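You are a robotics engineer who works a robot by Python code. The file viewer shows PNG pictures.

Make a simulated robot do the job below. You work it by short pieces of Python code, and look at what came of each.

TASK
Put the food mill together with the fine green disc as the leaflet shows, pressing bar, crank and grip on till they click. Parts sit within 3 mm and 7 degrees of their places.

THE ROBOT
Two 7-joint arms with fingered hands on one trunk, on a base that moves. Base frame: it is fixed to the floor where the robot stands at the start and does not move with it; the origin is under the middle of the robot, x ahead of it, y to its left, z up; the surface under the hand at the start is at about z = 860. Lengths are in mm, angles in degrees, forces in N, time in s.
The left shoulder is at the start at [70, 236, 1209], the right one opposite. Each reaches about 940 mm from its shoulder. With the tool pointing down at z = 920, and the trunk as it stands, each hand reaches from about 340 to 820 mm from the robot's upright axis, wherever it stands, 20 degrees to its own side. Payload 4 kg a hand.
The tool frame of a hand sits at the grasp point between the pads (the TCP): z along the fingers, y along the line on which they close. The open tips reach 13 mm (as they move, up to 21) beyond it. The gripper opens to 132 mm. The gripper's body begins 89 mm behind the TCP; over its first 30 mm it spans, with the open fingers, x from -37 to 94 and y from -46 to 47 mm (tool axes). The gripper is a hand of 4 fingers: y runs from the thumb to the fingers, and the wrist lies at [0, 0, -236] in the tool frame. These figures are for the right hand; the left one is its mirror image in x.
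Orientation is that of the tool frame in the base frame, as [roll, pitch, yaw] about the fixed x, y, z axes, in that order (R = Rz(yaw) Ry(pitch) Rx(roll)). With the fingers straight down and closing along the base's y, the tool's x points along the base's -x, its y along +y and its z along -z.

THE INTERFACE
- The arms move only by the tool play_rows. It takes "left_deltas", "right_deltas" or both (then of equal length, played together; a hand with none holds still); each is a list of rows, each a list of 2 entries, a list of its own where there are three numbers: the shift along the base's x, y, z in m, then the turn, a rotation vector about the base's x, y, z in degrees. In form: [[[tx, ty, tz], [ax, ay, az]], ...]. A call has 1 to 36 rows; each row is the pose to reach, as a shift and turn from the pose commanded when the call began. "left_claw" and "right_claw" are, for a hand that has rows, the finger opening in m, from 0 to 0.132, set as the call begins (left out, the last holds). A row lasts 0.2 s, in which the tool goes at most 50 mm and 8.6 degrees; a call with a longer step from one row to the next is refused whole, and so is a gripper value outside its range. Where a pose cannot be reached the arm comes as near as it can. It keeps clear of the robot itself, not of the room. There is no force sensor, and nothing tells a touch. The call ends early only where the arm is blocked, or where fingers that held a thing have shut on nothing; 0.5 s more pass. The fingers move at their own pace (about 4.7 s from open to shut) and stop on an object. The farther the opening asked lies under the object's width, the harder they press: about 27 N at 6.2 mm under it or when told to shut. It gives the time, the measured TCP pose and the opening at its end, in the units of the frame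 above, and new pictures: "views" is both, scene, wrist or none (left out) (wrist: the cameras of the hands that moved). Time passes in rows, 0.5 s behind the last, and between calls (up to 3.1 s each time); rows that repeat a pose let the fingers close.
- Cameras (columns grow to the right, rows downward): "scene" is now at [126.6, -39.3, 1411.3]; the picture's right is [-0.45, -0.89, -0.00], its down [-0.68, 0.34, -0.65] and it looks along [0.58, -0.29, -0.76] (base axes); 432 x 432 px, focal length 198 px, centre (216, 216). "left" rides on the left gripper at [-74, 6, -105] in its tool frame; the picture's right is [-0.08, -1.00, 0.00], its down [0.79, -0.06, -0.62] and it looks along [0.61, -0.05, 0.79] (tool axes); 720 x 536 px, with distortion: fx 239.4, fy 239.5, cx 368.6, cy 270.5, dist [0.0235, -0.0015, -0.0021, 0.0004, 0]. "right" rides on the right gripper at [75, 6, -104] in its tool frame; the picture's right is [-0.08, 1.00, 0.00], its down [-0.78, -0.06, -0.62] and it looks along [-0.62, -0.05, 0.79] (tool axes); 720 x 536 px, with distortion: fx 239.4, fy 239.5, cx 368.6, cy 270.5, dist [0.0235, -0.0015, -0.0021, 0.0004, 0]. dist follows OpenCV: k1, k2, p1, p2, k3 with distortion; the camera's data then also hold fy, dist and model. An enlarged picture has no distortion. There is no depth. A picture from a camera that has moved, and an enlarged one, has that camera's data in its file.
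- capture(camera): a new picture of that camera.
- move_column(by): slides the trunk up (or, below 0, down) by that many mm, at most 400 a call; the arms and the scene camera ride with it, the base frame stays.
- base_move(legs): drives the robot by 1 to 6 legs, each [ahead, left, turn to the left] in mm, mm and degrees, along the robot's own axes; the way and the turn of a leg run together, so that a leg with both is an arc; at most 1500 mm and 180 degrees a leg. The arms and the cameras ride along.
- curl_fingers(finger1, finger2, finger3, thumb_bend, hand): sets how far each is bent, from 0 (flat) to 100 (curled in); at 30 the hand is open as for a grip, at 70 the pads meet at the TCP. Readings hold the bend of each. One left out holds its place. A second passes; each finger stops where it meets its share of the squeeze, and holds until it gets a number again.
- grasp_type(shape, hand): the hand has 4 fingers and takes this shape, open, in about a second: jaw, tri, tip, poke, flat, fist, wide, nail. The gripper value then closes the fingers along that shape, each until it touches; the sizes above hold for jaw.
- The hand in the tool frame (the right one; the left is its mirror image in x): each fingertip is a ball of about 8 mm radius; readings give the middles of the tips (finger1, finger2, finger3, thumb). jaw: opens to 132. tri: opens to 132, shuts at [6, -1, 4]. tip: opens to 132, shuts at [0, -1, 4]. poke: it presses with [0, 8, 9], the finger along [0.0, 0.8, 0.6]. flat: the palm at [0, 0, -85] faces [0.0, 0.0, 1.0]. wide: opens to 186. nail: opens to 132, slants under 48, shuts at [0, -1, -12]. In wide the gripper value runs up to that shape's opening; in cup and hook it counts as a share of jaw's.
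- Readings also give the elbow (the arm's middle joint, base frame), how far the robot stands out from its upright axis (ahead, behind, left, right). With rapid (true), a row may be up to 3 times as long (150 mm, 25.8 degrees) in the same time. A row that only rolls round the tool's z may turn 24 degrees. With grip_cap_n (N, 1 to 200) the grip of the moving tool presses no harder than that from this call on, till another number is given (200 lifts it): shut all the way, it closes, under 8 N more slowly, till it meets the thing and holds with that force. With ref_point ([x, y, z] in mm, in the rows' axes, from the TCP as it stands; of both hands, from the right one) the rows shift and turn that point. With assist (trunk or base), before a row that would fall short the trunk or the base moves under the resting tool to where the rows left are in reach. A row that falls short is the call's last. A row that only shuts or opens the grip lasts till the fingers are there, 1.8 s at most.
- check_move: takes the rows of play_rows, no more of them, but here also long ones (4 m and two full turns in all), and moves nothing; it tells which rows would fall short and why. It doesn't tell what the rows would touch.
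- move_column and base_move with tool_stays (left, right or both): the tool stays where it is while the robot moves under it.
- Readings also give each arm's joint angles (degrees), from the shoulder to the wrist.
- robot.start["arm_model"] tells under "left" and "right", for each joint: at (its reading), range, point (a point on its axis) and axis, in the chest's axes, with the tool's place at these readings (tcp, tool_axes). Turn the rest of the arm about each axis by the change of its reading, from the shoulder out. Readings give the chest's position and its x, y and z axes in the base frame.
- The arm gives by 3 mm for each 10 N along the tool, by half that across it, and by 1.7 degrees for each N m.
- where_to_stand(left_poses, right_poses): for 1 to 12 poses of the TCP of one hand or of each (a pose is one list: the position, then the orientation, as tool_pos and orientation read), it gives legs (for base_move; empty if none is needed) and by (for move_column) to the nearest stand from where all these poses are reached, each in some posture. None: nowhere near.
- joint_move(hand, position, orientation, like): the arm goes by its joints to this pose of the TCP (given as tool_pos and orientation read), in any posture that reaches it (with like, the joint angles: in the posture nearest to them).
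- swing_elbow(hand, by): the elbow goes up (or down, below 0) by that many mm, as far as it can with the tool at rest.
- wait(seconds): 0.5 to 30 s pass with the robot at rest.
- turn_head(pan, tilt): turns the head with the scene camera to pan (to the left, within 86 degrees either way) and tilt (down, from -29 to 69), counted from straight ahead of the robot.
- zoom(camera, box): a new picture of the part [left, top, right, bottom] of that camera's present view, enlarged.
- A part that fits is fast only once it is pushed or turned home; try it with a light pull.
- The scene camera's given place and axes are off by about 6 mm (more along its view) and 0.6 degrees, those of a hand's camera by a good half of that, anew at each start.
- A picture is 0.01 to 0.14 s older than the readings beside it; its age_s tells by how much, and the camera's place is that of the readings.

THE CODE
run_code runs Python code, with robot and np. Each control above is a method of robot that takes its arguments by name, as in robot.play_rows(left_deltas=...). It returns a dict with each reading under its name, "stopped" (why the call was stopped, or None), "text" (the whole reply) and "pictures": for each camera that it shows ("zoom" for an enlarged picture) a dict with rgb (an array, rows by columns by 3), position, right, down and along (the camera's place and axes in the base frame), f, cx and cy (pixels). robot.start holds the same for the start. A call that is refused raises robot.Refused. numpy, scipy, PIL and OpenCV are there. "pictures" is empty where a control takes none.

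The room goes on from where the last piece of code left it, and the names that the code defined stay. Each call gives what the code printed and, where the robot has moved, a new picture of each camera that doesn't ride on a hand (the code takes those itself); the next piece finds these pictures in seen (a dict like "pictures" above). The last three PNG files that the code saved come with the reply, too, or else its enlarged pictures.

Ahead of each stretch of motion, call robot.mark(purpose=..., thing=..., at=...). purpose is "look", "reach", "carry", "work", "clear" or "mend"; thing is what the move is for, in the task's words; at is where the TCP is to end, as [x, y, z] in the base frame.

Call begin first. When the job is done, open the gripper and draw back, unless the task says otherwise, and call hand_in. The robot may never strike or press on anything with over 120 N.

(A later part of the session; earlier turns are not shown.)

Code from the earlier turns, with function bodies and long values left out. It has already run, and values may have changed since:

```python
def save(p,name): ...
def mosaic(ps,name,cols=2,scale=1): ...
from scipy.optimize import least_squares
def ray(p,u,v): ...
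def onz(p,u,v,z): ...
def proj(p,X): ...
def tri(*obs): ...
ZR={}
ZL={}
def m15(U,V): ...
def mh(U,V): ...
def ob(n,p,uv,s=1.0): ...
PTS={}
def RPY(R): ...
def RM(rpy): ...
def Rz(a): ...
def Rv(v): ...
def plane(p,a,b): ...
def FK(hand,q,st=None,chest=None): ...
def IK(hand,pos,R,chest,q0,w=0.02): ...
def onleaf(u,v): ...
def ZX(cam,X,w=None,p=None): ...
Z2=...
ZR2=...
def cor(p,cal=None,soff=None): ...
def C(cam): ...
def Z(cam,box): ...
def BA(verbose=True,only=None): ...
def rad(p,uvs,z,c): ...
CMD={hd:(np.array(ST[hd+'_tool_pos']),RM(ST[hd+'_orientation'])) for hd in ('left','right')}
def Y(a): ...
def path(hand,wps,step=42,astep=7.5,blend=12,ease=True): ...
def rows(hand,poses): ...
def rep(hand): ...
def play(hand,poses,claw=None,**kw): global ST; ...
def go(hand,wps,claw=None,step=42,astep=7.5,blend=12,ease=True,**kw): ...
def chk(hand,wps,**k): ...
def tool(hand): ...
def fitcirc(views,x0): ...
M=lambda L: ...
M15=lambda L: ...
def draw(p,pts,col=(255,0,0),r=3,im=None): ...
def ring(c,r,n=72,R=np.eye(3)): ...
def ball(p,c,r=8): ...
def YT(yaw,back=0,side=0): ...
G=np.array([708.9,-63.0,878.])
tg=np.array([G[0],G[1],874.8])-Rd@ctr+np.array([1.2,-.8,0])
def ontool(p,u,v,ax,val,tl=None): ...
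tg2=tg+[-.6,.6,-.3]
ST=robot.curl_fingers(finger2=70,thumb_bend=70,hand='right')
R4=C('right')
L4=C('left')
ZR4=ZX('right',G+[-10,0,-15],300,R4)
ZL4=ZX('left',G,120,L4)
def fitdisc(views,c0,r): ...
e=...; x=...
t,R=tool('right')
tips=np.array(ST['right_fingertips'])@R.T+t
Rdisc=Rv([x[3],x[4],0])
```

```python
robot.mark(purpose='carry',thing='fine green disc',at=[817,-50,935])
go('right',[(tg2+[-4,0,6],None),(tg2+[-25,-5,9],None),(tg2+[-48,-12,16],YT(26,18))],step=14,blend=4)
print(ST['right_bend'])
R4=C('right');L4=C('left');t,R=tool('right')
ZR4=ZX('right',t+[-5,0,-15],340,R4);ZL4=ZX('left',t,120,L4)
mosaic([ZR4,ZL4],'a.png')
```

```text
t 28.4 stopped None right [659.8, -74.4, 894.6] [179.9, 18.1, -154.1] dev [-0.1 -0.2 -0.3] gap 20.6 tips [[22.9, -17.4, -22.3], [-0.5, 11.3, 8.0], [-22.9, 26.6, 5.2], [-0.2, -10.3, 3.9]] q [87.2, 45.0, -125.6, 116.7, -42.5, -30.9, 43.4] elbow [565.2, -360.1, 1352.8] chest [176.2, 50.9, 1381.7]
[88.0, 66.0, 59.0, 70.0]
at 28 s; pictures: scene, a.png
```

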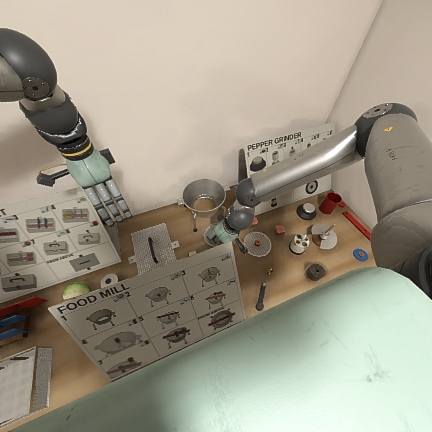

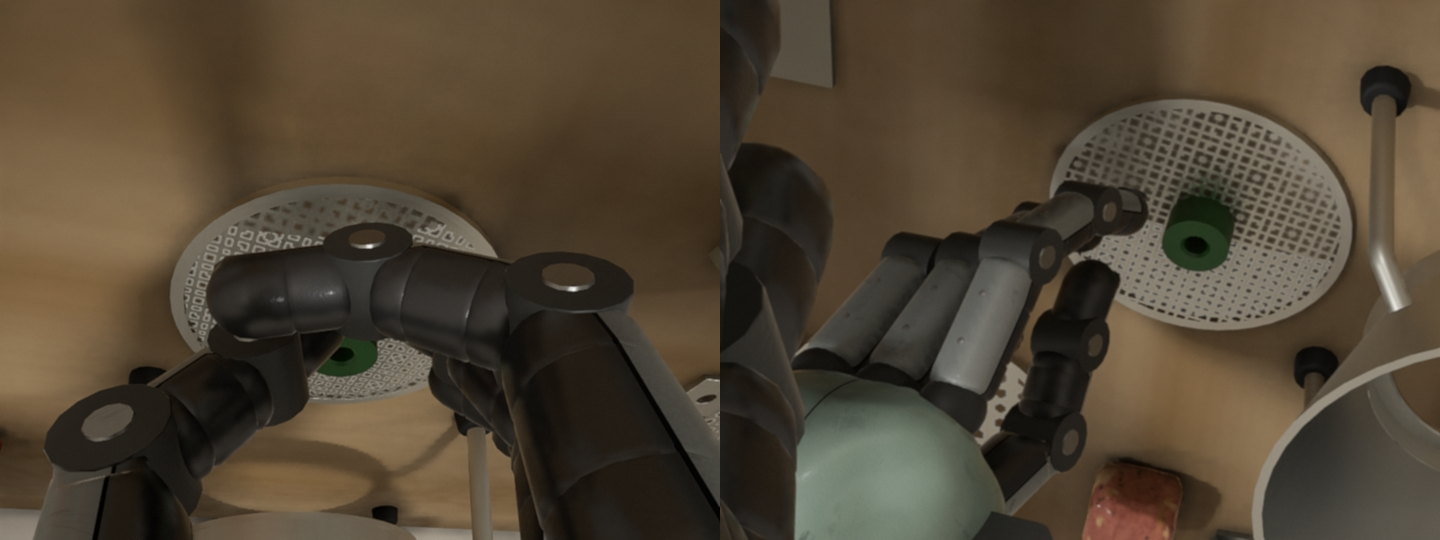

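```python
G,e=tri((cor(ZR4),*mh(343,354)),(cor(ZL4),*mh(1195,245)));print(G,e,onz(cor(ZL4),*mh(1195,245),877.7),onz(cor(ZR4),*mh(343,354),877.7))
BC=np.array([816.8,-42.1]);print(np.linalg.norm(G[:2]-BC))
print('hub r',rad(ZL4,M([(1163,243),(1227,250),(1195,271)]),877.7,onz(cor(ZL4),*mh(1195,245),877.7)))
print(fitcirc([(ZR4,M([(170,295),(335,182),(345,402),(480,235),(210,225)])),(ZL4,M([(1050,185),(1180,99),(1351,232),(1220,329),(1290,135)]))],[700,-56,865,55]))
```

```text
[695.8 -64.  876.8] [0.3 0.3] [695.9 -63.5 877.7] [694.2 -64.3 877.7]
122.98657244203464
hub r [11.5 11.5 12.7]
(array([695.9, -64.6, 863.2,  54.7]), np.float64(0.6990475750659186))
at 28 s; pictures: none, as the robot has not moved
```

```python
f2=np.array(ST['right_fingertips'][1]);R1=YT(26,16);R2_=YT(33,0)
b1=np.array([695.8,-64.0,882.3]);b2=np.array([655,-71,882.3])
robot.mark(purpose='mend',thing='fine green disc',at=(b2-R2_@f2).tolist())
go('right',[(b1+[-14,-2,10]-R1@f2,R1),(b1+[0,0,8]-R1@f2,R1),(b1-R1@f2,R1)],step=10,blend=2)
go('right',[(b2-R2_@f2,R2_)],step=8,astep=4)
R4=C('right');L4=C('left');t,R=tool('right')
ZR4=ZX('right',t+[-5,0,-15],340,R4);ZL4=ZX('left',t,120,L4)
mosaic([ZR4,ZL4],'a.png')
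```

```text
t 30.3 stopped None right [698.0, -74.7, 892.4] [179.7, 16.2, -154.1] dev [-0.3  0.6  2.5] gap 20.4 tips [[22.9, -17.4, -22.3], [0.1, 7.5, 7.8], [-22.9, 26.6, 5.2], [-0.2, -10.3, 3.9]] q [87.4, 42.5, -123.5, 108.7, -44.1, -23.5, 41.1] elbow [575.1, -345.9, 1353.9] chest [174.2, 50.2, 1382.4]
t 32.2 stopped None right [662.0, -78.6, 892.3] [-179.8, 0.3, -147.1] dev [1.3 2.1 2. ] gap 20.7 tips [[22.9, -17.4, -22.3], [0.8, 1.9, 6.6], [-22.9, 26.6, 5.2], [0.5, -11.8, 4.3]] q [90.0, 34.8, -124.1, 103.7, -56.6, -8.1, 41.7] elbow [593.8, -307.1, 1365.1] chest [175.6, 50.5, 1382.1]
at 32 s; pictures: scene, a.png
```

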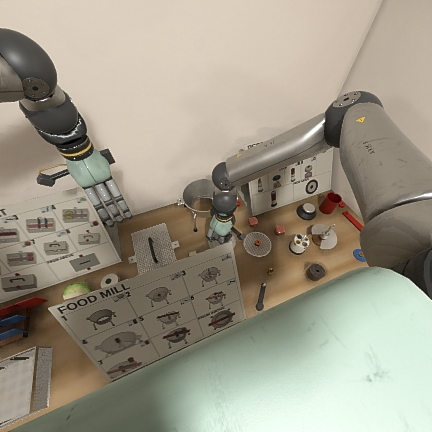

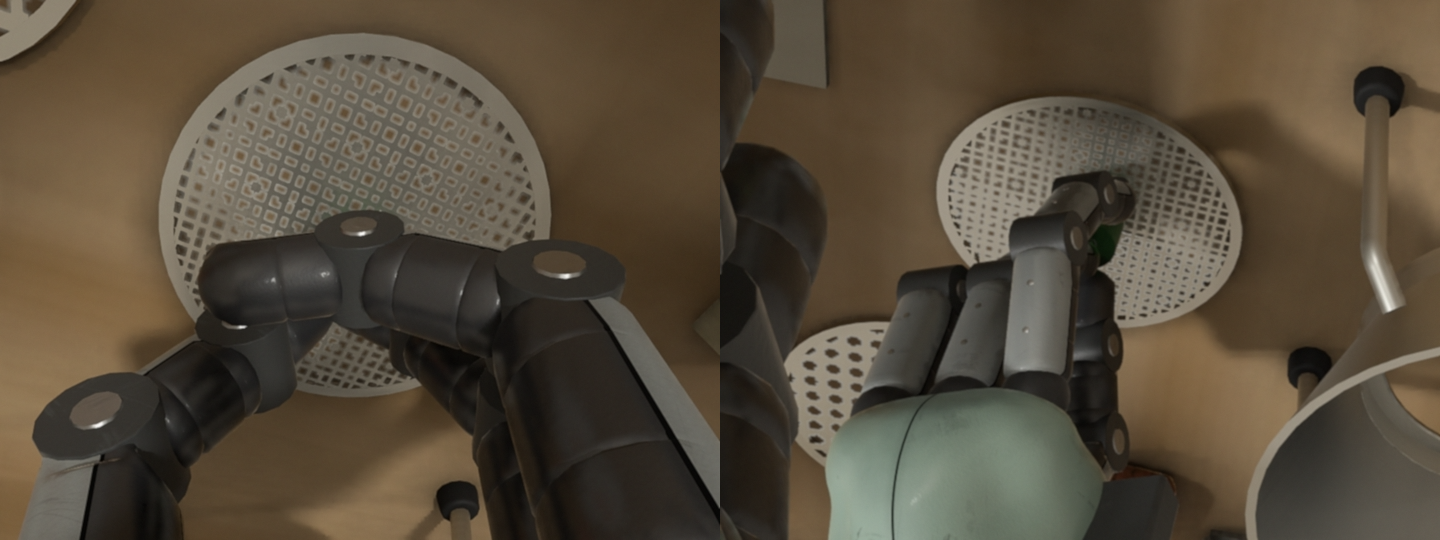

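```python
x,e=fitcirc([(ZR4,M([(159,210),(355,33),(551,210),(350,397),(220,85),(500,95)])),(ZL4,M([(937,185),(1060,96),(1243,235),(1125,328),(1180,130)]))],[660,-75,865,55]);print(x,e)
G=x[:3].copy()
robot.mark(purpose='reach',thing='fine green disc',at=[G[0],G[1],878])
go('right',[((G[0],G[1],903),None)],step=8,claw=36)
R4=C('right');L4=C('left');t,R=tool('right')
ZR4=ZX('right',t+[-5,0,-15],340,R4);ZL4=ZX('left',t,120,L4)
mosaic([ZR4,ZL4],'a.png')
```

```text
[661.2 -78.1 864.7  55.1] 0.9029146408501987
t 33.4 stopped None right [661.5, -79.2, 903.2] [-179.6, 0.0, -147.1] dev [ 0.3 -1.1  0.2] gap 36.0 tips [[23.1, 25.4, 4.8], [-0.1, 26.5, 4.7], [-22.6, 25.6, 5.3], [0.2, -26.6, 3.8]] q [91.0, 35.0, -123.4, 104.7, -58.0, -7.5, 42.6] elbow [593.4, -308.2, 1370.6] chest [175.9, 50.3, 1382.1]
at 33 s; pictures: scene, a.png
```

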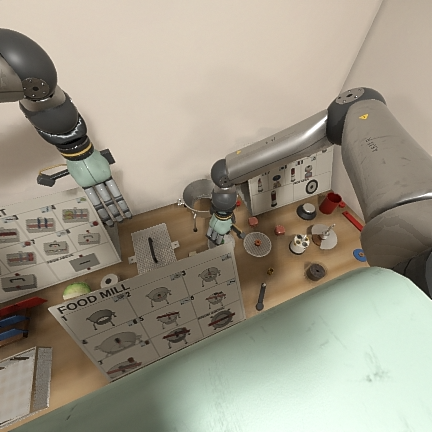

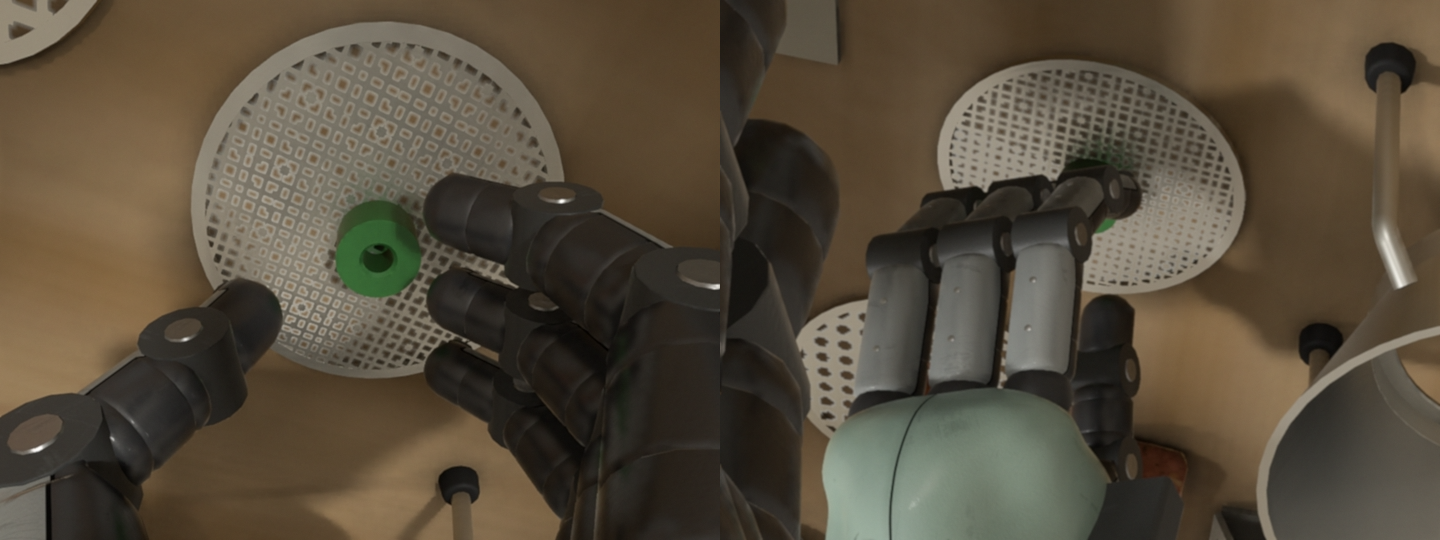

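```python
G=onz(cor(ZR4),378,258,877.5);print(G)
go('right',[((G[0],G[1]+.3,878.2),None)],step=10)
def hold(hand,n=1,claw=None,**kw): return play(hand,[CMD[hand]]*n,claw,**kw)
hold('right',1,claw=0,grip_cap_n=7)
R4=C('right');L4=C('left');t,R=tool('right')
ZR4=ZX('right',t+[-5,0,-15],400,R4);ZL4=ZX('left',t,120,L4)
mosaic([ZR4,ZL4],'a.png')
```

```text
[656.6 -73.7 877.5]
t 34.6 stopped None right [655.7, -72.6, 879.1] [-179.6, 0.0, -147.1] dev [-0.9  0.8  0.9] gap 36.0 tips [[23.1, 25.4, 4.8], [-0.1, 26.5, 4.7], [-22.6, 25.6, 5.3], [0.2, -26.6, 3.8]] q [87.9, 33.5, -123.8, 102.6, -56.2, -9.4, 42.1] elbow [597.3, -296.7, 1353.0] chest [175.9, 50.4, 1382.1]
t 36.9 stopped None right [655.8, -72.6, 879.3] [-179.7, 0.0, -147.1] dev [-0.8  0.8  1.1] gap 11.5 tips [[22.6, 3.6, 2.6], [0.0, 20.2, 4.6], [-23.1, 4.1, 3.4], [-0.5, -15.9, 2.7]] q [87.9, 33.6, -123.8, 102.6, -56.1, -9.3, 42.1] elbow [596.0, -297.6, 1353.3] chest [175.9, 50.3, 1382.1]
at 37 s; pictures: scene, a.png
```

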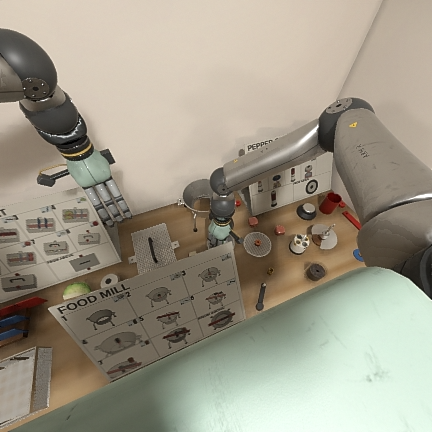

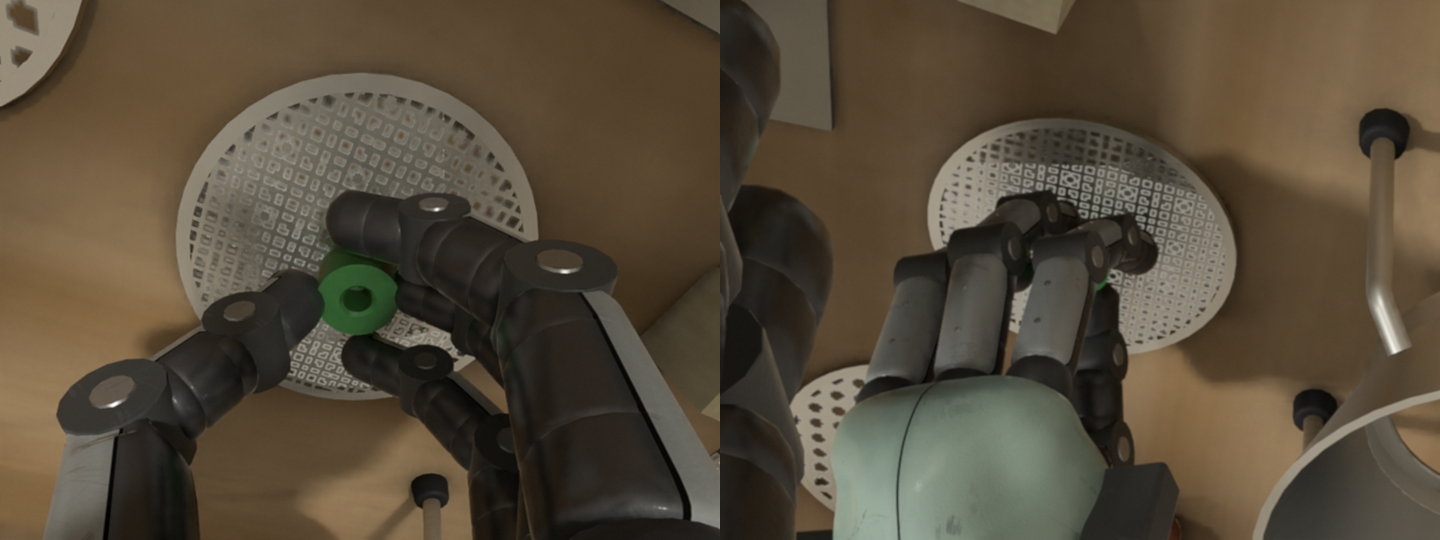

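```python
x,e=fitdisc([(ZR4,M([(176,240),(355,73),(538,230),(350,400),(230,125),(490,125)])),(ZL4,M([(928,210),(1062,121),(1236,260),(1130,353),(1180,162)]))],[657,-73,866],54.8);print(x,e)
print(tri((cor(ZR4),357,298),(cor(ZL4),*proj(cor(ZL4),x[:3]+Rv([x[3],x[4],0])@[0,0,13])[0])))
t,R=tool('right');tips=np.array(ST['right_fingertips'])@R.T+t
print((tips-x[:3])@Rv([x[3],x[4],0]))
```

```text
[654.6 -72.1 865.2  -0.3   1. ] 0.5739002213755526
(array([654.3, -72.5, 877.3]), array([0.6, 0.6]))
[[-19.9  -9.8  11.1]
 [ -9.9  16.4   9.3]
 [ 18.2  15.4  11.1]
 [ 10.1 -13.6  11.6]]
at 37 s; pictures: none, as the robot has not moved
```

```python
robot.mark(purpose='carry',thing='fine green disc',at=[817,-42,932])
p0=CMD['right'][0]
go('right',[(p0+[0,0,30],None)],step=10)
R4=C('right');L4=C('left');t,R=tool('right')
ZR4=ZX('right',t+[-5,0,-15],400,R4);ZL4=ZX('left',t,120,L4)
mosaic([ZR4,ZL4],'a.png')
```

```text
t 38.4 stopped None right [656.6, -74.1, 909.2] [-179.6, 0.0, -147.1] dev [-0.  -0.7  1. ] gap 11.5 tips [[22.6, 3.6, 2.6], [0.0, 20.2, 4.6], [-23.1, 4.1, 3.4], [-0.5, -15.9, 2.7]] q [90.9, 35.0, -122.2, 106.0, -59.3, -8.0, 43.8] elbow [596.6, -310.4, 1373.4] chest [175.9, 50.3, 1382.1]
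at 38 s; pictures: scene, a.png
```

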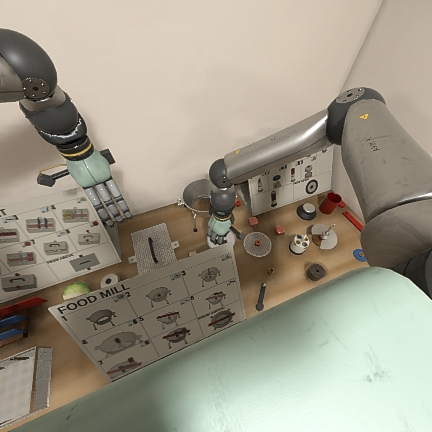

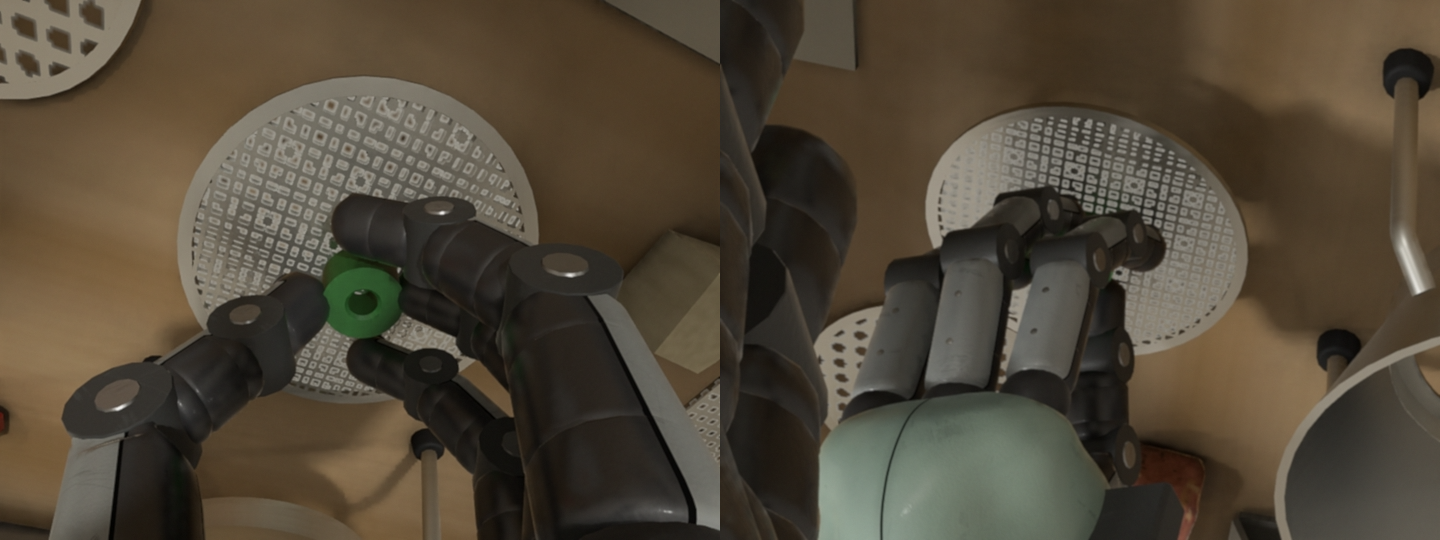

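```python
go('right',[((660,-73,1030),None),((818,-42.6,1035),None),((818,-42.6,944),None)],step=28,blend=14)
R4=C('right');L4=C('left');t,R=tool('right')
ZR4=ZX('right',t+[-5,0,-15],400,R4);ZL4=ZX('left',t,150,L4);ZS4=ZX('scene',t,60)
mosaic([ZR4,ZL4,R4,ZS4],'a.png')
```

```text
t 42.1 stopped None right [817.8, -42.0, 944.2] [179.9, -0.2, -147.0] dev [-0.2  0.6  0.2] gap 10.9 tips [[22.6, 3.6, 2.6], [0.0, 20.2, 4.6], [-23.1, 4.1, 3.4], [-0.5, -15.9, 2.7]] q [93.1, 19.1, -122.8, 68.1, -61.1, 13.9, 27.0] elbow [618.3, -214.4, 1384.8] chest [175.8, 50.4, 1381.0]
at 42 s; pictures: scene, a.png
```

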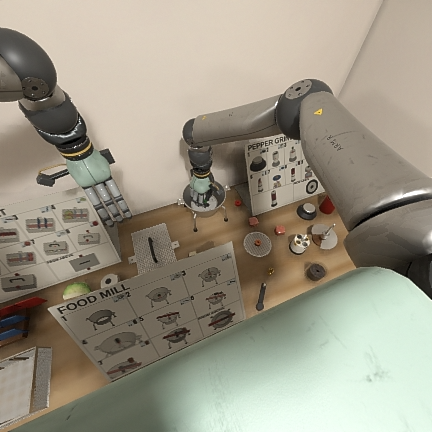

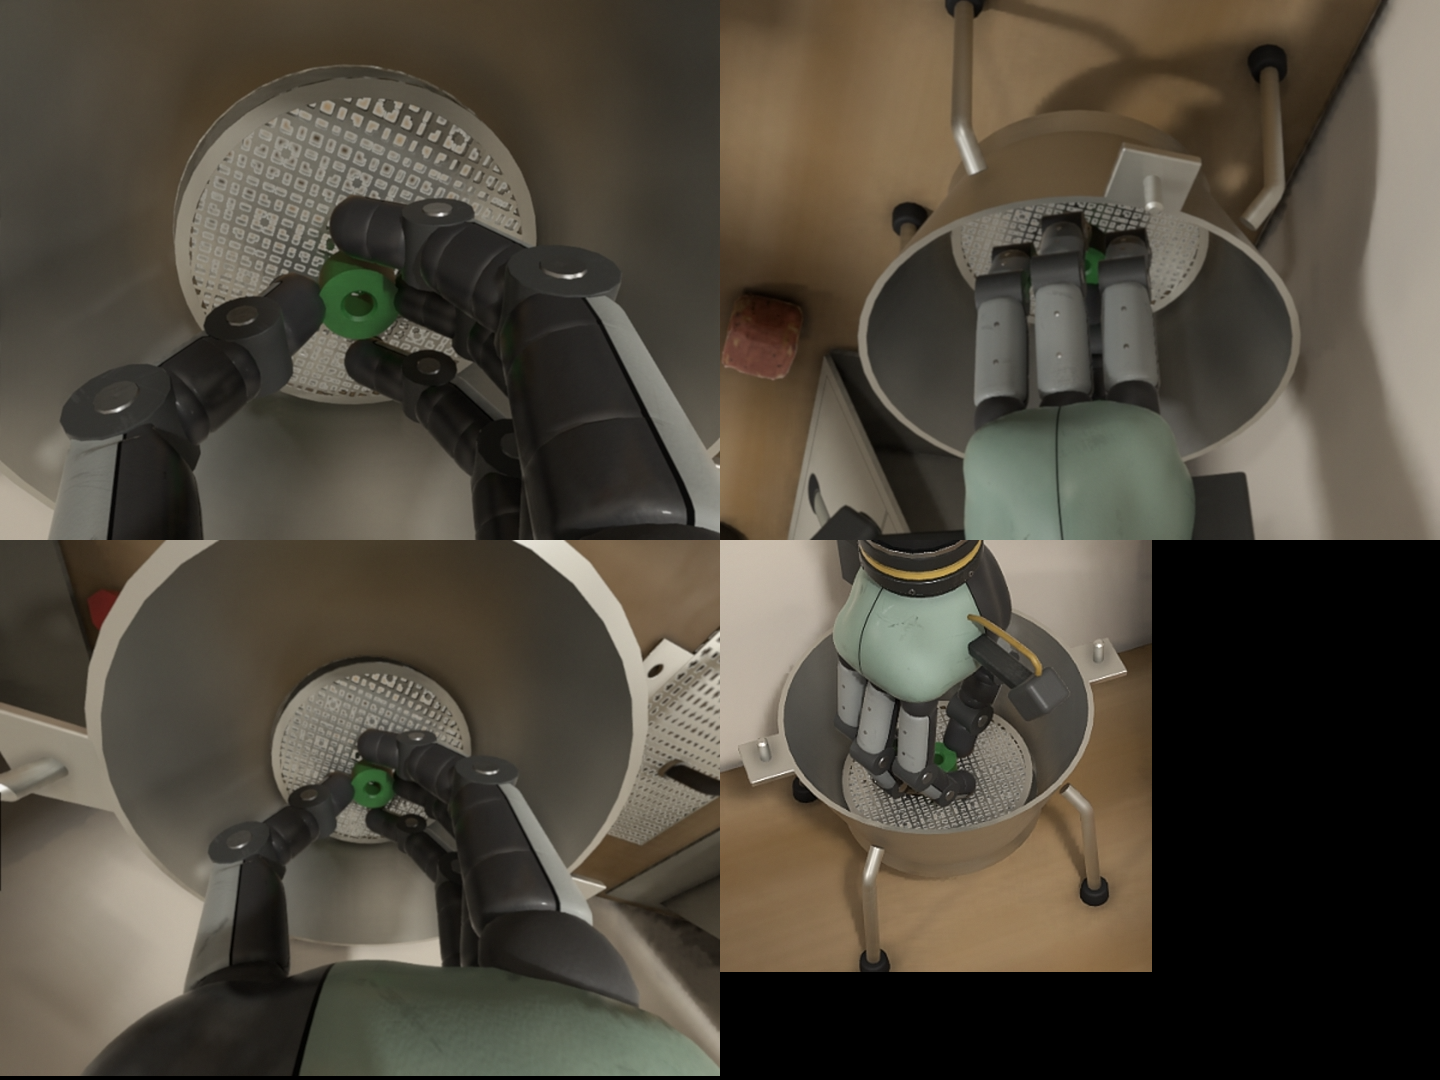

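```python
x,e=fitdisc([(ZR4,M([(175,245),(355,79),(536,235),(350,404),(230,130),(490,132)])),(ZL4,M([(951,238),(1208,238),(1170,303),(972,285)])),(ZS4,[(843-720,780-540),(1032-720,770-540),(1005-720,715-540)])],[817,-42,930],54.8);print(x,e)
print('seat',rad(ZR4,[(345,65),(240,101),(440,88),(190,165)],921.8,BC))
print('rim',fitcirc([(R4,M([(85,725),(649,700),(380,944),(150,566),(560,548),(180,885)])),(ZL4,M([(859,335),(1300,335),(1070,195),(950,455),(1220,450)]))],[817,-42,986,86]))
print(onz(cor(ZL4),*mh(1153,207),999),onz(cor(ZS4),762-720,743-540,999),onz(cor(ZS4),1099-720,643-540,999))
```

```text
[817.1 -40.3 930.6  -3.4  -1.3] 1.0458072090718602
seat [55.6 56.1 55.2 56.1]
rim (array([818.5, -44.4, 985.8,  86.6]), np.float64(2.322604383356392))
[804.8  52.3 999. ] [803.8  52.7 999. ] [ 829.6 -137.9  999. ]
at 42 s; pictures: none, as the robot has not moved
```

```python
go('right',[((818,-43.6,931),None)],step=6)
R4=C('right');t,R=tool('right')
ZR4=ZX('right',t+[-5,0,-15],400,R4);ZL4=ZX('left',t,110);ZS4=ZX('scene',t,44)
mosaic([ZR4,ZL4,ZS4],'a.png')
```

```text
t 43.1 stopped None right [819.0, -43.1, 933.6] [-180.0, -0.1, -147.0] dev [1.  0.5 2.6] gap 10.8 tips [[22.6, 3.6, 2.6], [0.1, 17.9, 4.8], [-23.2, 3.0, 3.1], [0.9, -17.4, 3.7]] q [91.9, 18.8, -123.0, 67.0, -60.2, 13.6, 26.5] elbow [619.9, -213.6, 1377.8] chest [175.6, 50.8, 1382.7]
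at 43 s; pictures: scene, a.png
```

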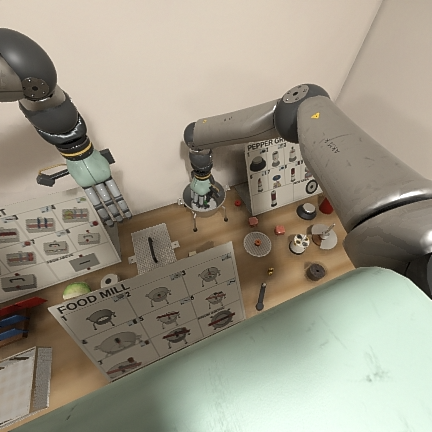

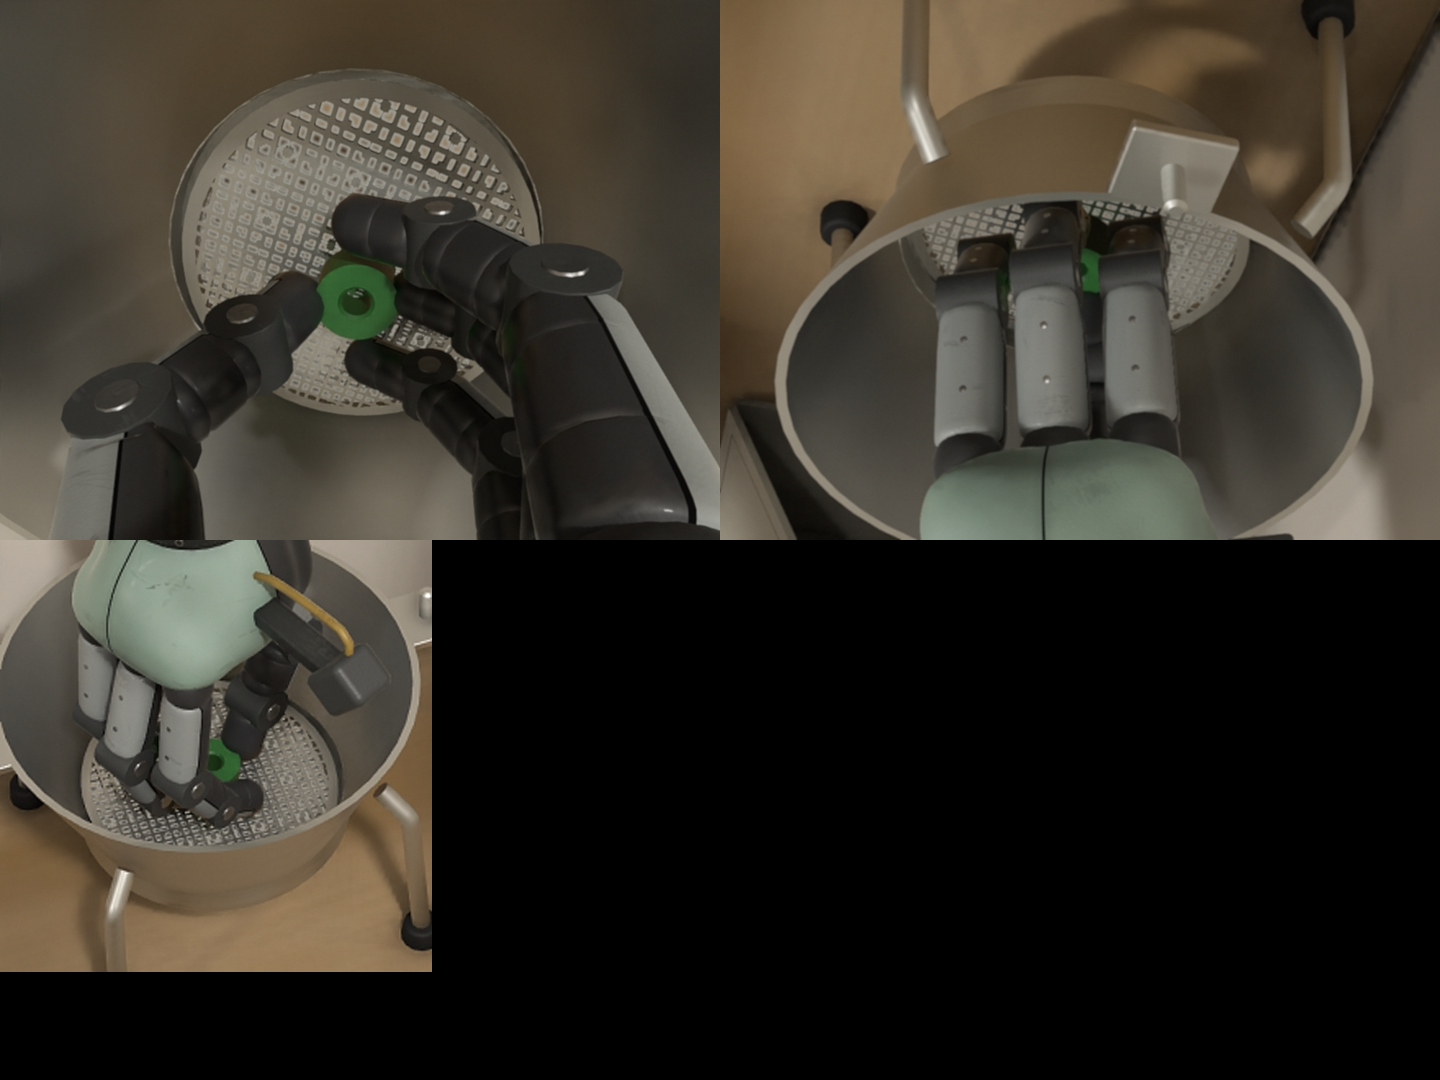

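```python
robot.mark(purpose='clear',thing='fine green disc',at=[815,-45,1020])
p0,R0=CMD['right']
play('right',[(p0+[0,0,1],R0),(p0+[0,0,2.5],R0),(p0+[0,0,3],R0),(p0+[0,0,5],R0),(p0+[0,0,12],R0),(p0+[0,0,30],R0),(p0+[0,0,55],R0),(p0+[0,0,75],R0),(p0+[0,0,85],R0)],claw=36)
R5=C('right');t,R=tool('right')
ZR5=ZX('right',(817,-42,922),200,R5);ZL5=ZX('left',(817,-42,930),110);ZS5=ZX('scene',(817,-42,940),60)
mosaic([ZR5,ZL5,R5,ZS5],'a.png')
```

```text
t 45.3 stopped None right [819.1, -41.3, 1016.1] [-180.0, -0.1, -147.0] dev [1.1 2.3 0.1] gap 36.2 tips [[23.4, 25.7, 4.8], [-0.1, 26.1, 5.0], [-23.1, 24.9, 5.3], [0.1, -28.5, 3.3]] q [99.9, 21.6, -119.4, 73.1, -67.7, 15.9, 27.5] elbow [613.8, -227.9, 1421.8] chest [176.3, 51.9, 1382.4]
at 45 s; pictures: scene, a.png
```

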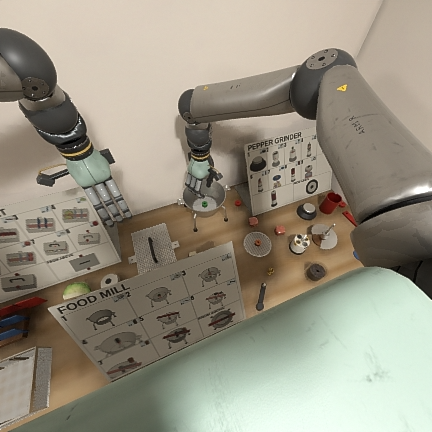

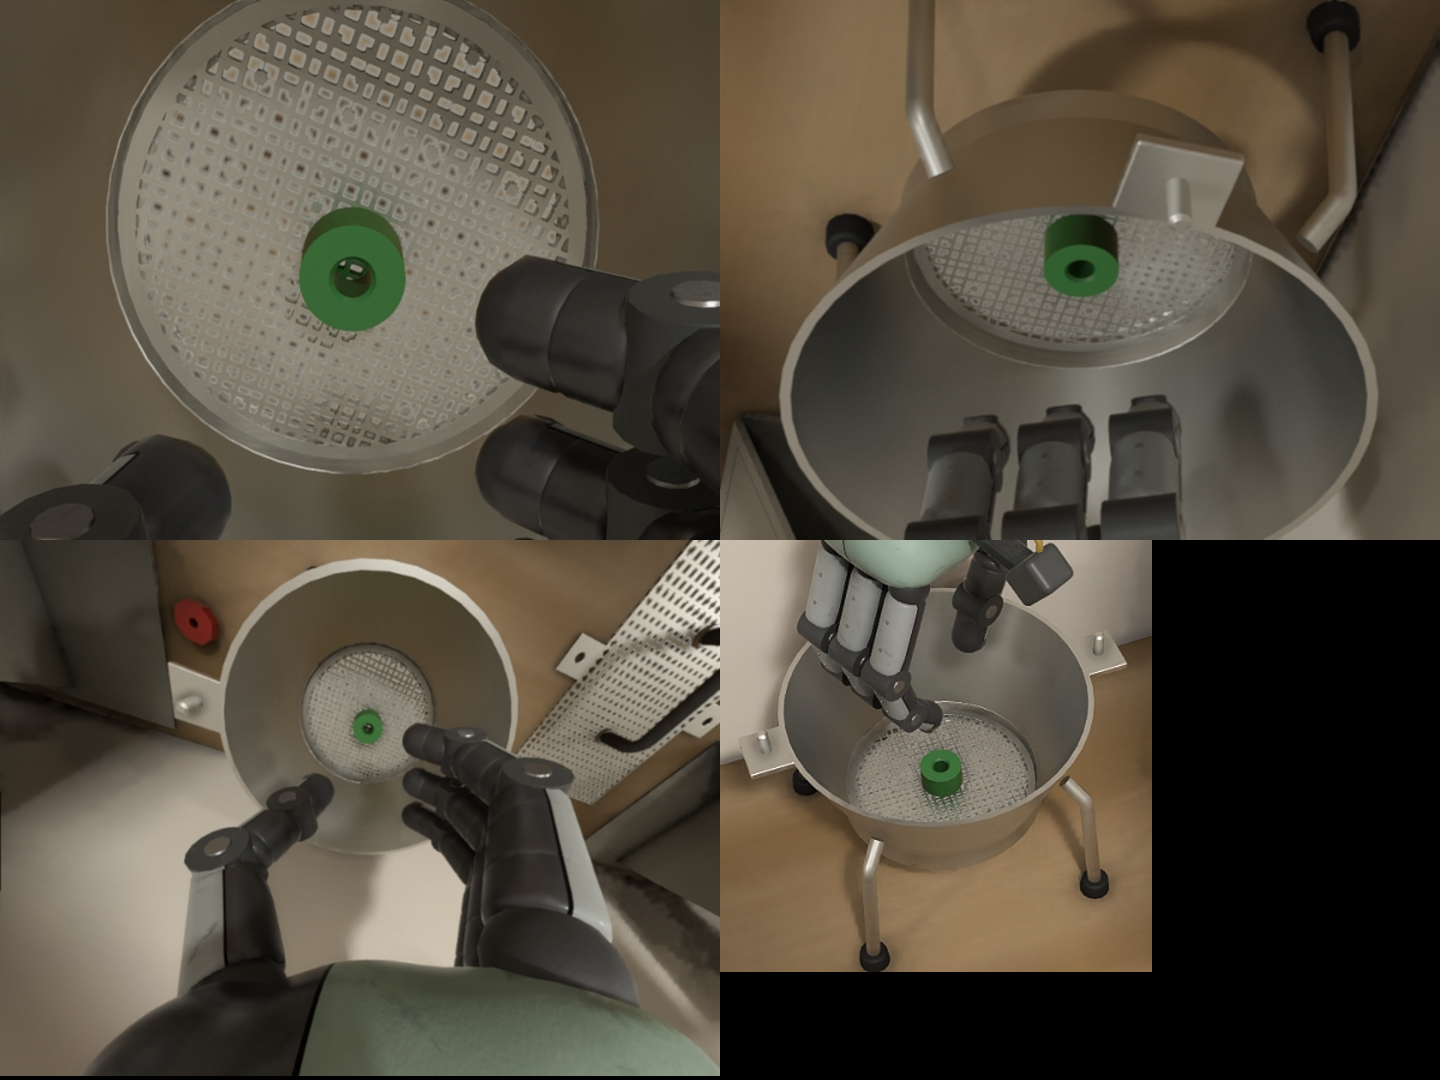

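```python
ob('gseat',ZR5,(353,277));ob('gseat',ZL5,mh(1081,270));ob('gseat',ZS5,(941-720,767-540))
ob('pinL',ZL5,mh(1180,221));ob('pinL',ZS5,(762-720,735-540));ob('pinR',ZS5,(1099-720,636-540))
ob('rhub',ZR['rotor'],mh(1075,303),2);ob('rhub',Z2['rotor'],m15(833,997),2);ob('rhub',ZR2['rotor'],mh(1091,276));ob('rhub',ZL['rotor'],mh(433,760),2)
BA(only=['gseat','pinL','pinR','rhub','rtop','rhi','rlo'])
print(fitdisc([(ZR5,[(119,215),(586,215),(355,454),(190,385),(160,90),(530,70),(480,412)]),(ZL5,M([(1080,348),(960,303),(1200,305),(1238,250)])),(ZS5,[(1029-720,775-540),(980-720,716-540),(853-720,780-540)])],[817,-42,917],54.8))
for k in ('rhi','rlo'):
    d=PTS[k]-PTS['rhub'];print(np.degrees(np.arctan2(d[1],d[0])),np.linalg.norm(d[:2]))
p=ZX('scene',(572,-500,900),72);mosaic([draw(p,[PTS[k] for k in ('rtop','rhub','rhi','rlo','bar1')])],'a.png',1,1.5)
```

```text
scene [3.82, -1.71, 7.45, 0.42, -0.1, 0.33] [0.88, 1.52, 1.28, 0.09, 0.08, 0.05]
left [1.41, -0.25, -3.78, -0.09, 0.3, -0.06] [0.61, 1.16, 1.29, 0.07, 0.06, 0.06]
right [0.0, 5.68, 1.82, 0.01, 0.09, 0.28] [0.7, 1.07, 1.25, 0.08, 0.07, 0.05]
stand 0 [0.64, 0.15, -0.22, -0.01, 0.02, 0.01]
gseat [818.1 -42.8 928.1] sd [0.6 0.6 1.8] res [0.1 0.5 0.9]
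pinL [804.4  53.2 999.4] sd [0.5 0.5 1.7] res [0.6 0.8 0.7 0.9 0.9 1.  0.1 0.5 0.3]
pinR [ 829.6 -137.   999.8] sd [0.6 0.7 1.6] res [0.7 1.3 0.4 0.3 0.3 0.5 0.5]
rhi [ 583.4 -414.5  909.7] sd [0.7 0.7 1.7] res [1.8 0.2 1.4 0.4 0.6]
rhub [ 572.8 -465.6  910.7] sd [0.8 0.8 1.9] res [0.3 0.2 0.1 0.4]
rlo [ 533.7 -431.5  880.5] sd [0.7 0.7 1.7] res [0.8 0.5 0.8 0.3 0.7]
rtop [ 573.3 -465.7  976. ] sd [0.7 0.7 1.7] res [0.7 0.5 0.5 0.8 0.2 0.2]
(array([818. , -41.4, 910.1,  -4.3,  -2.2]), np.float64(2.622248275554327))
78.1869230730065 52.16868726032977
138.90329685757013 51.86004146573058
at 45 s; pictures: a.png
```

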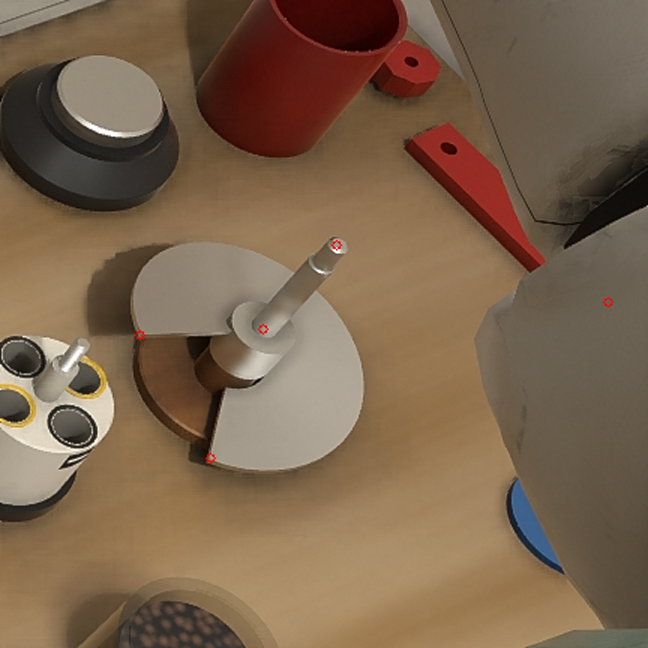

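```python
robot.mark(purpose='reach',thing='blade',at=[573,-466,932])
go('right',[((790,-80,1040),Y(25)),((573,-465.6,1035),Y(-71)),((573,-465.6,998),None)],blend=15)
R5=C('right');t,R=tool('right')
ZR5=ZX('right',(573,-466,930),280,R5);ZS5=ZX('scene',(573,-466,930),60)
mosaic([ZR5,R5,ZS5],'a.png')
```

```text
t 48.9 stopped None right [613.1, -397.1, 1034.8] [-180.0, -0.2, 126.0] dev [40.1 68.5 36.8] gap 36.2 tips [[23.4, 25.7, 4.8], [-0.1, 26.1, 5.0], [-23.0, 25.7, 5.8], [0.1, -28.5, 3.3]] q [109.0, 90.0, -115.0, 111.8, -84.3, -2.1, 83.8] elbow [348.4, -512.7, 1378.9] chest [175.3, 48.6, 1381.2]
at 49 s; pictures: scene, a.png
```

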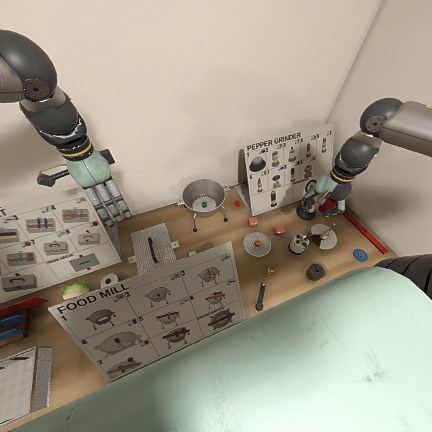

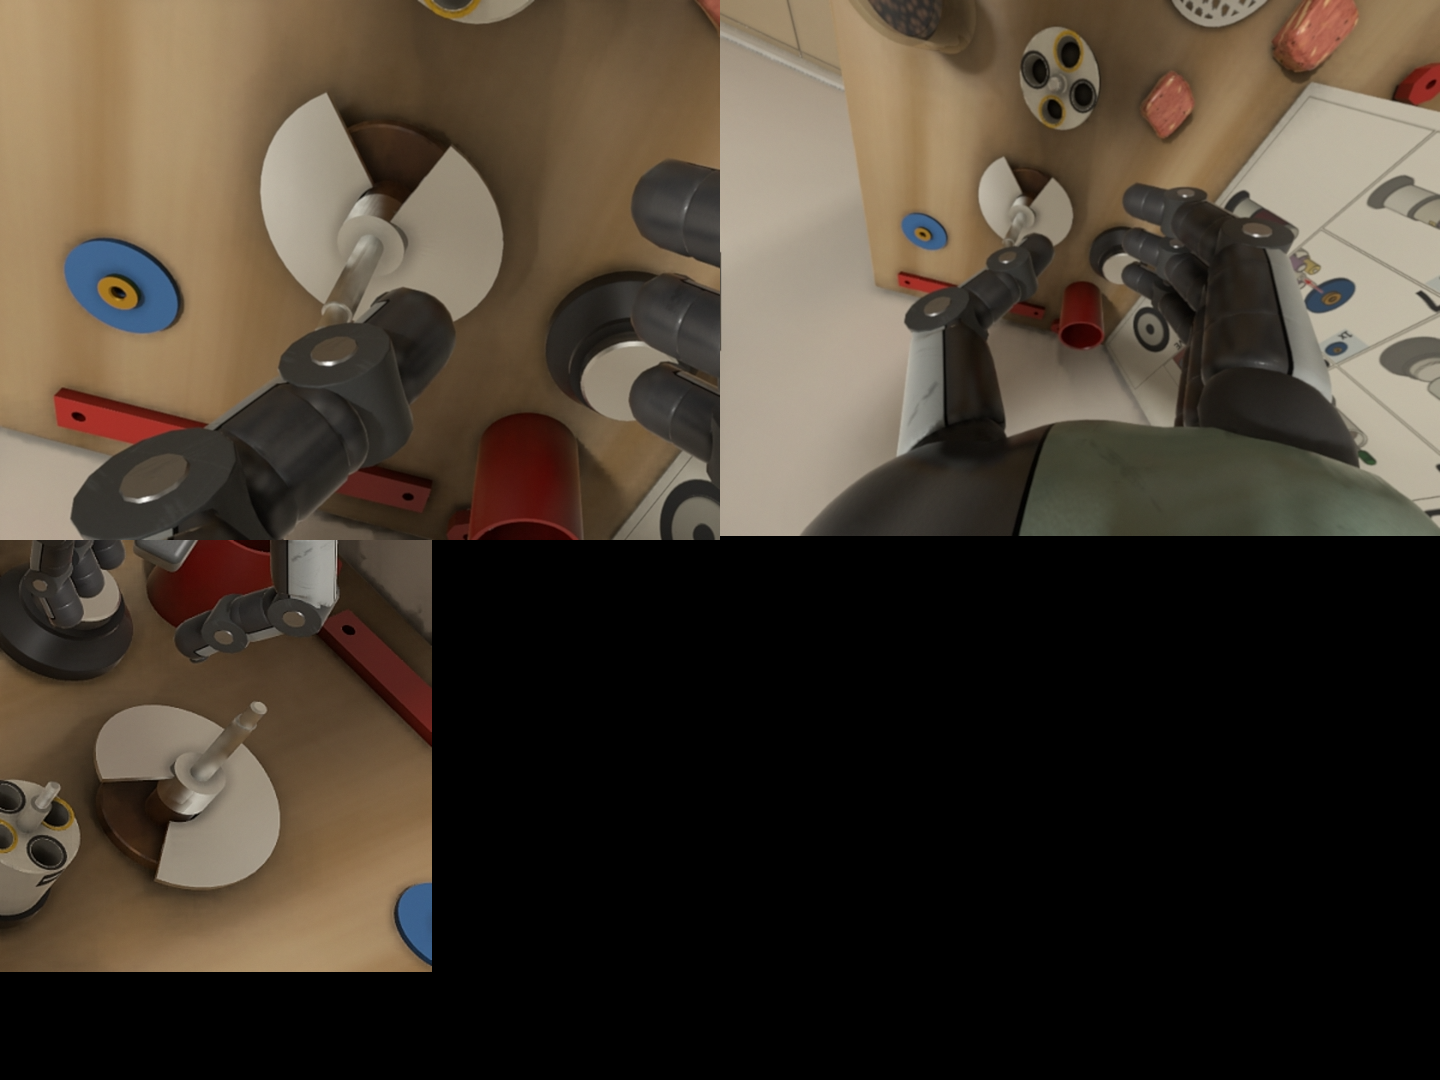

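```python
print(ST['text'])
z=robot.check_move(right_deltas=[[[0,0,0],[0,0,0]]]);print(z['text'])
t,R=tool('right');print(np.array(ST['right_fingertips'])@R.T+t)
CMD['right']=(t,R)
chk('right',[((573,-465.6,998),Y(-71)),((573,-465.6,932),None)])
chk('right',[((600,-420,1000),Y(-60)),((573,-465.6,998),Y(-71)),((573,-465.6,932),None)])
print(onz(cor(ZR5),327,93,880.5),onz(cor(ZR5),451,147,909.7),onz(cor(ZS5),258,708-540,976))
```

```text
time: 48.9
left_tool_pos: [703.4, 223.2, 1165.4]
left_orientation: [179.9, 0.0, -72.1]
left_finger_gap: 131.7
left_shape: jaw
left_bend: [30.0, 30.0, 30.0, 30.0]
left_fingertips: [[-22.7, 73.4, 5.3], [0.4, 74.2, 4.9], [22.8, 74.1, 5.4], [0.5, -76.4, 3.7]]
left_joint angles: [121.1, 18.3, -119.2, 94.2, -69.3, 27.9, -6.7]
left_elbow: [485.6, 418.5, 1543.3]
right_tool_pos: [613.1, -397.1, 1034.8]
right_orientation: [-180.0, -0.2, 126.0]
right_finger_gap: 36.2
right_shape: jaw
right_bend: [59.0, 59.0, 59.0, 59.0]
right_fingertips: [[23.4, 25.7, 4.8], [-0.1, 26.1, 5.0], [-23.0, 25.7, 5.8], [0.1, -28.5, 3.3]]
right_joint angles: [109.0, 90.0, -115.0, 111.8, -84.3, -2.1, 83.8]
right_elbow: [348.4, -512.7, 1378.9]
right hand out of reach, approached as far as the arm can: row 13 (row 13: joint 3, 5 at its end (1 is at the shoulder); short by 10.0 mm and 2.0 degrees)
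right joints allow a turn about the tool's z of: [80.0, -250.0]
trunk travel left (down, up): [-862.0, 78.0]
robot x, y, heading: [170.4, 51.6, 8.1]
stands out: [641.0, 288.0, 393.0, 650.0]
chest position: [175.3, 48.6, 1381.2]
chest axes: [[0.99, 0.1409, -0.0032], [-0.1409, 0.99, 0.0015], [0.0034, -0.001, 1.0]]
head pan, tilt: [-21.9, 55.1]
every row is in reach
right fingertips at the last pose, as now bent (base frame): [[619.0, -363.0, 1030.0], [632.0, -382.0, 1030.0], [646.0, -400.0, 1030.0], [589.0, -413.0, 1032.0]]
[[ 620.1 -363.  1030.1]
 [ 634.3 -381.8 1029.8]
 [ 647.4 -400.6 1028.9]
 [ 590.  -413.8 1031.5]]
every row is in reach
right fingertips at the last pose, as now bent (base frame): [[588.0, -435.0, 927.0], [596.0, -457.0, 927.0], [603.0, -479.0, 927.0], [545.0, -474.0, 929.0]]
every row is in reach
right fingertips at the last pose, as now bent (base frame): [[588.0, -435.0, 927.0], [596.0, -457.0, 927.0], [603.0, -479.0, 927.0], [545.0, -474.0, 929.0]]
[ 535.7 -430.8  880.5] [ 585.  -414.6  909.7] [ 572.7 -465.7  976. ]
at 49 s; pictures: scene
```

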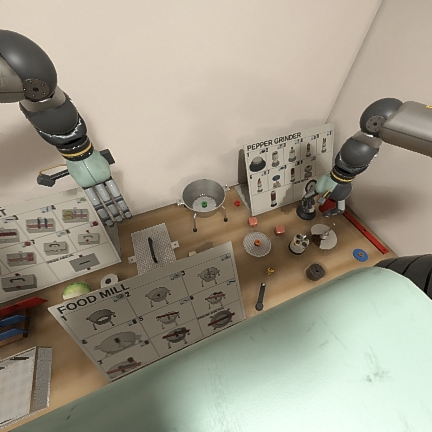

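```python
def play(hand,poses,claw=None,check=True,**kw):
    global ST
    a={hand+'_deltas':rows(hand,poses)}
    if check:
        c=robot.check_move(**a)['text']
        if 'every row is in reach' not in c: print(c);raise RuntimeError('would fall short; not moved')
    if claw is not None: a[hand+'_claw']=claw/1000
    ST=robot.play_rows(**a,**kw);CMD[hand]=poses[-1];rep(hand)
    if ST['stopped'] or 'out of reach' in ST['text']:
        print(ST['text']);CMD[hand]=tool(hand);raise RuntimeError('stopped or short')
    return ST
go('right',[((578,-458,1006),Y(-70)),((573.5,-465.6,994),Y(-71))],blend=6,step=30)
R5=C('right');t,R=tool('right')
ZR5=ZX('right',(573,-466,935),280,R5);ZS5=ZX('scene',(573,-466,950),60)
mosaic([ZR5,ZS5],'a.png')
```

```text
t 50.7 stopped None right [569.8, -464.7, 993.6] [180.0, -0.2, 109.0] dev [-3.7  0.9 -0.4] gap 36.2 tips [[23.4, 25.7, 4.8], [-0.1, 26.1, 5.0], [-23.0, 25.7, 5.8], [0.1, -28.5, 3.3]] q [92.5, 98.8, -105.8, 107.2, -77.3, -4.2, 87.1] elbow [301.1, -519.2, 1373.3] chest [174.5, 49.4, 1382.6]
at 51 s; pictures: scene, a.png
```

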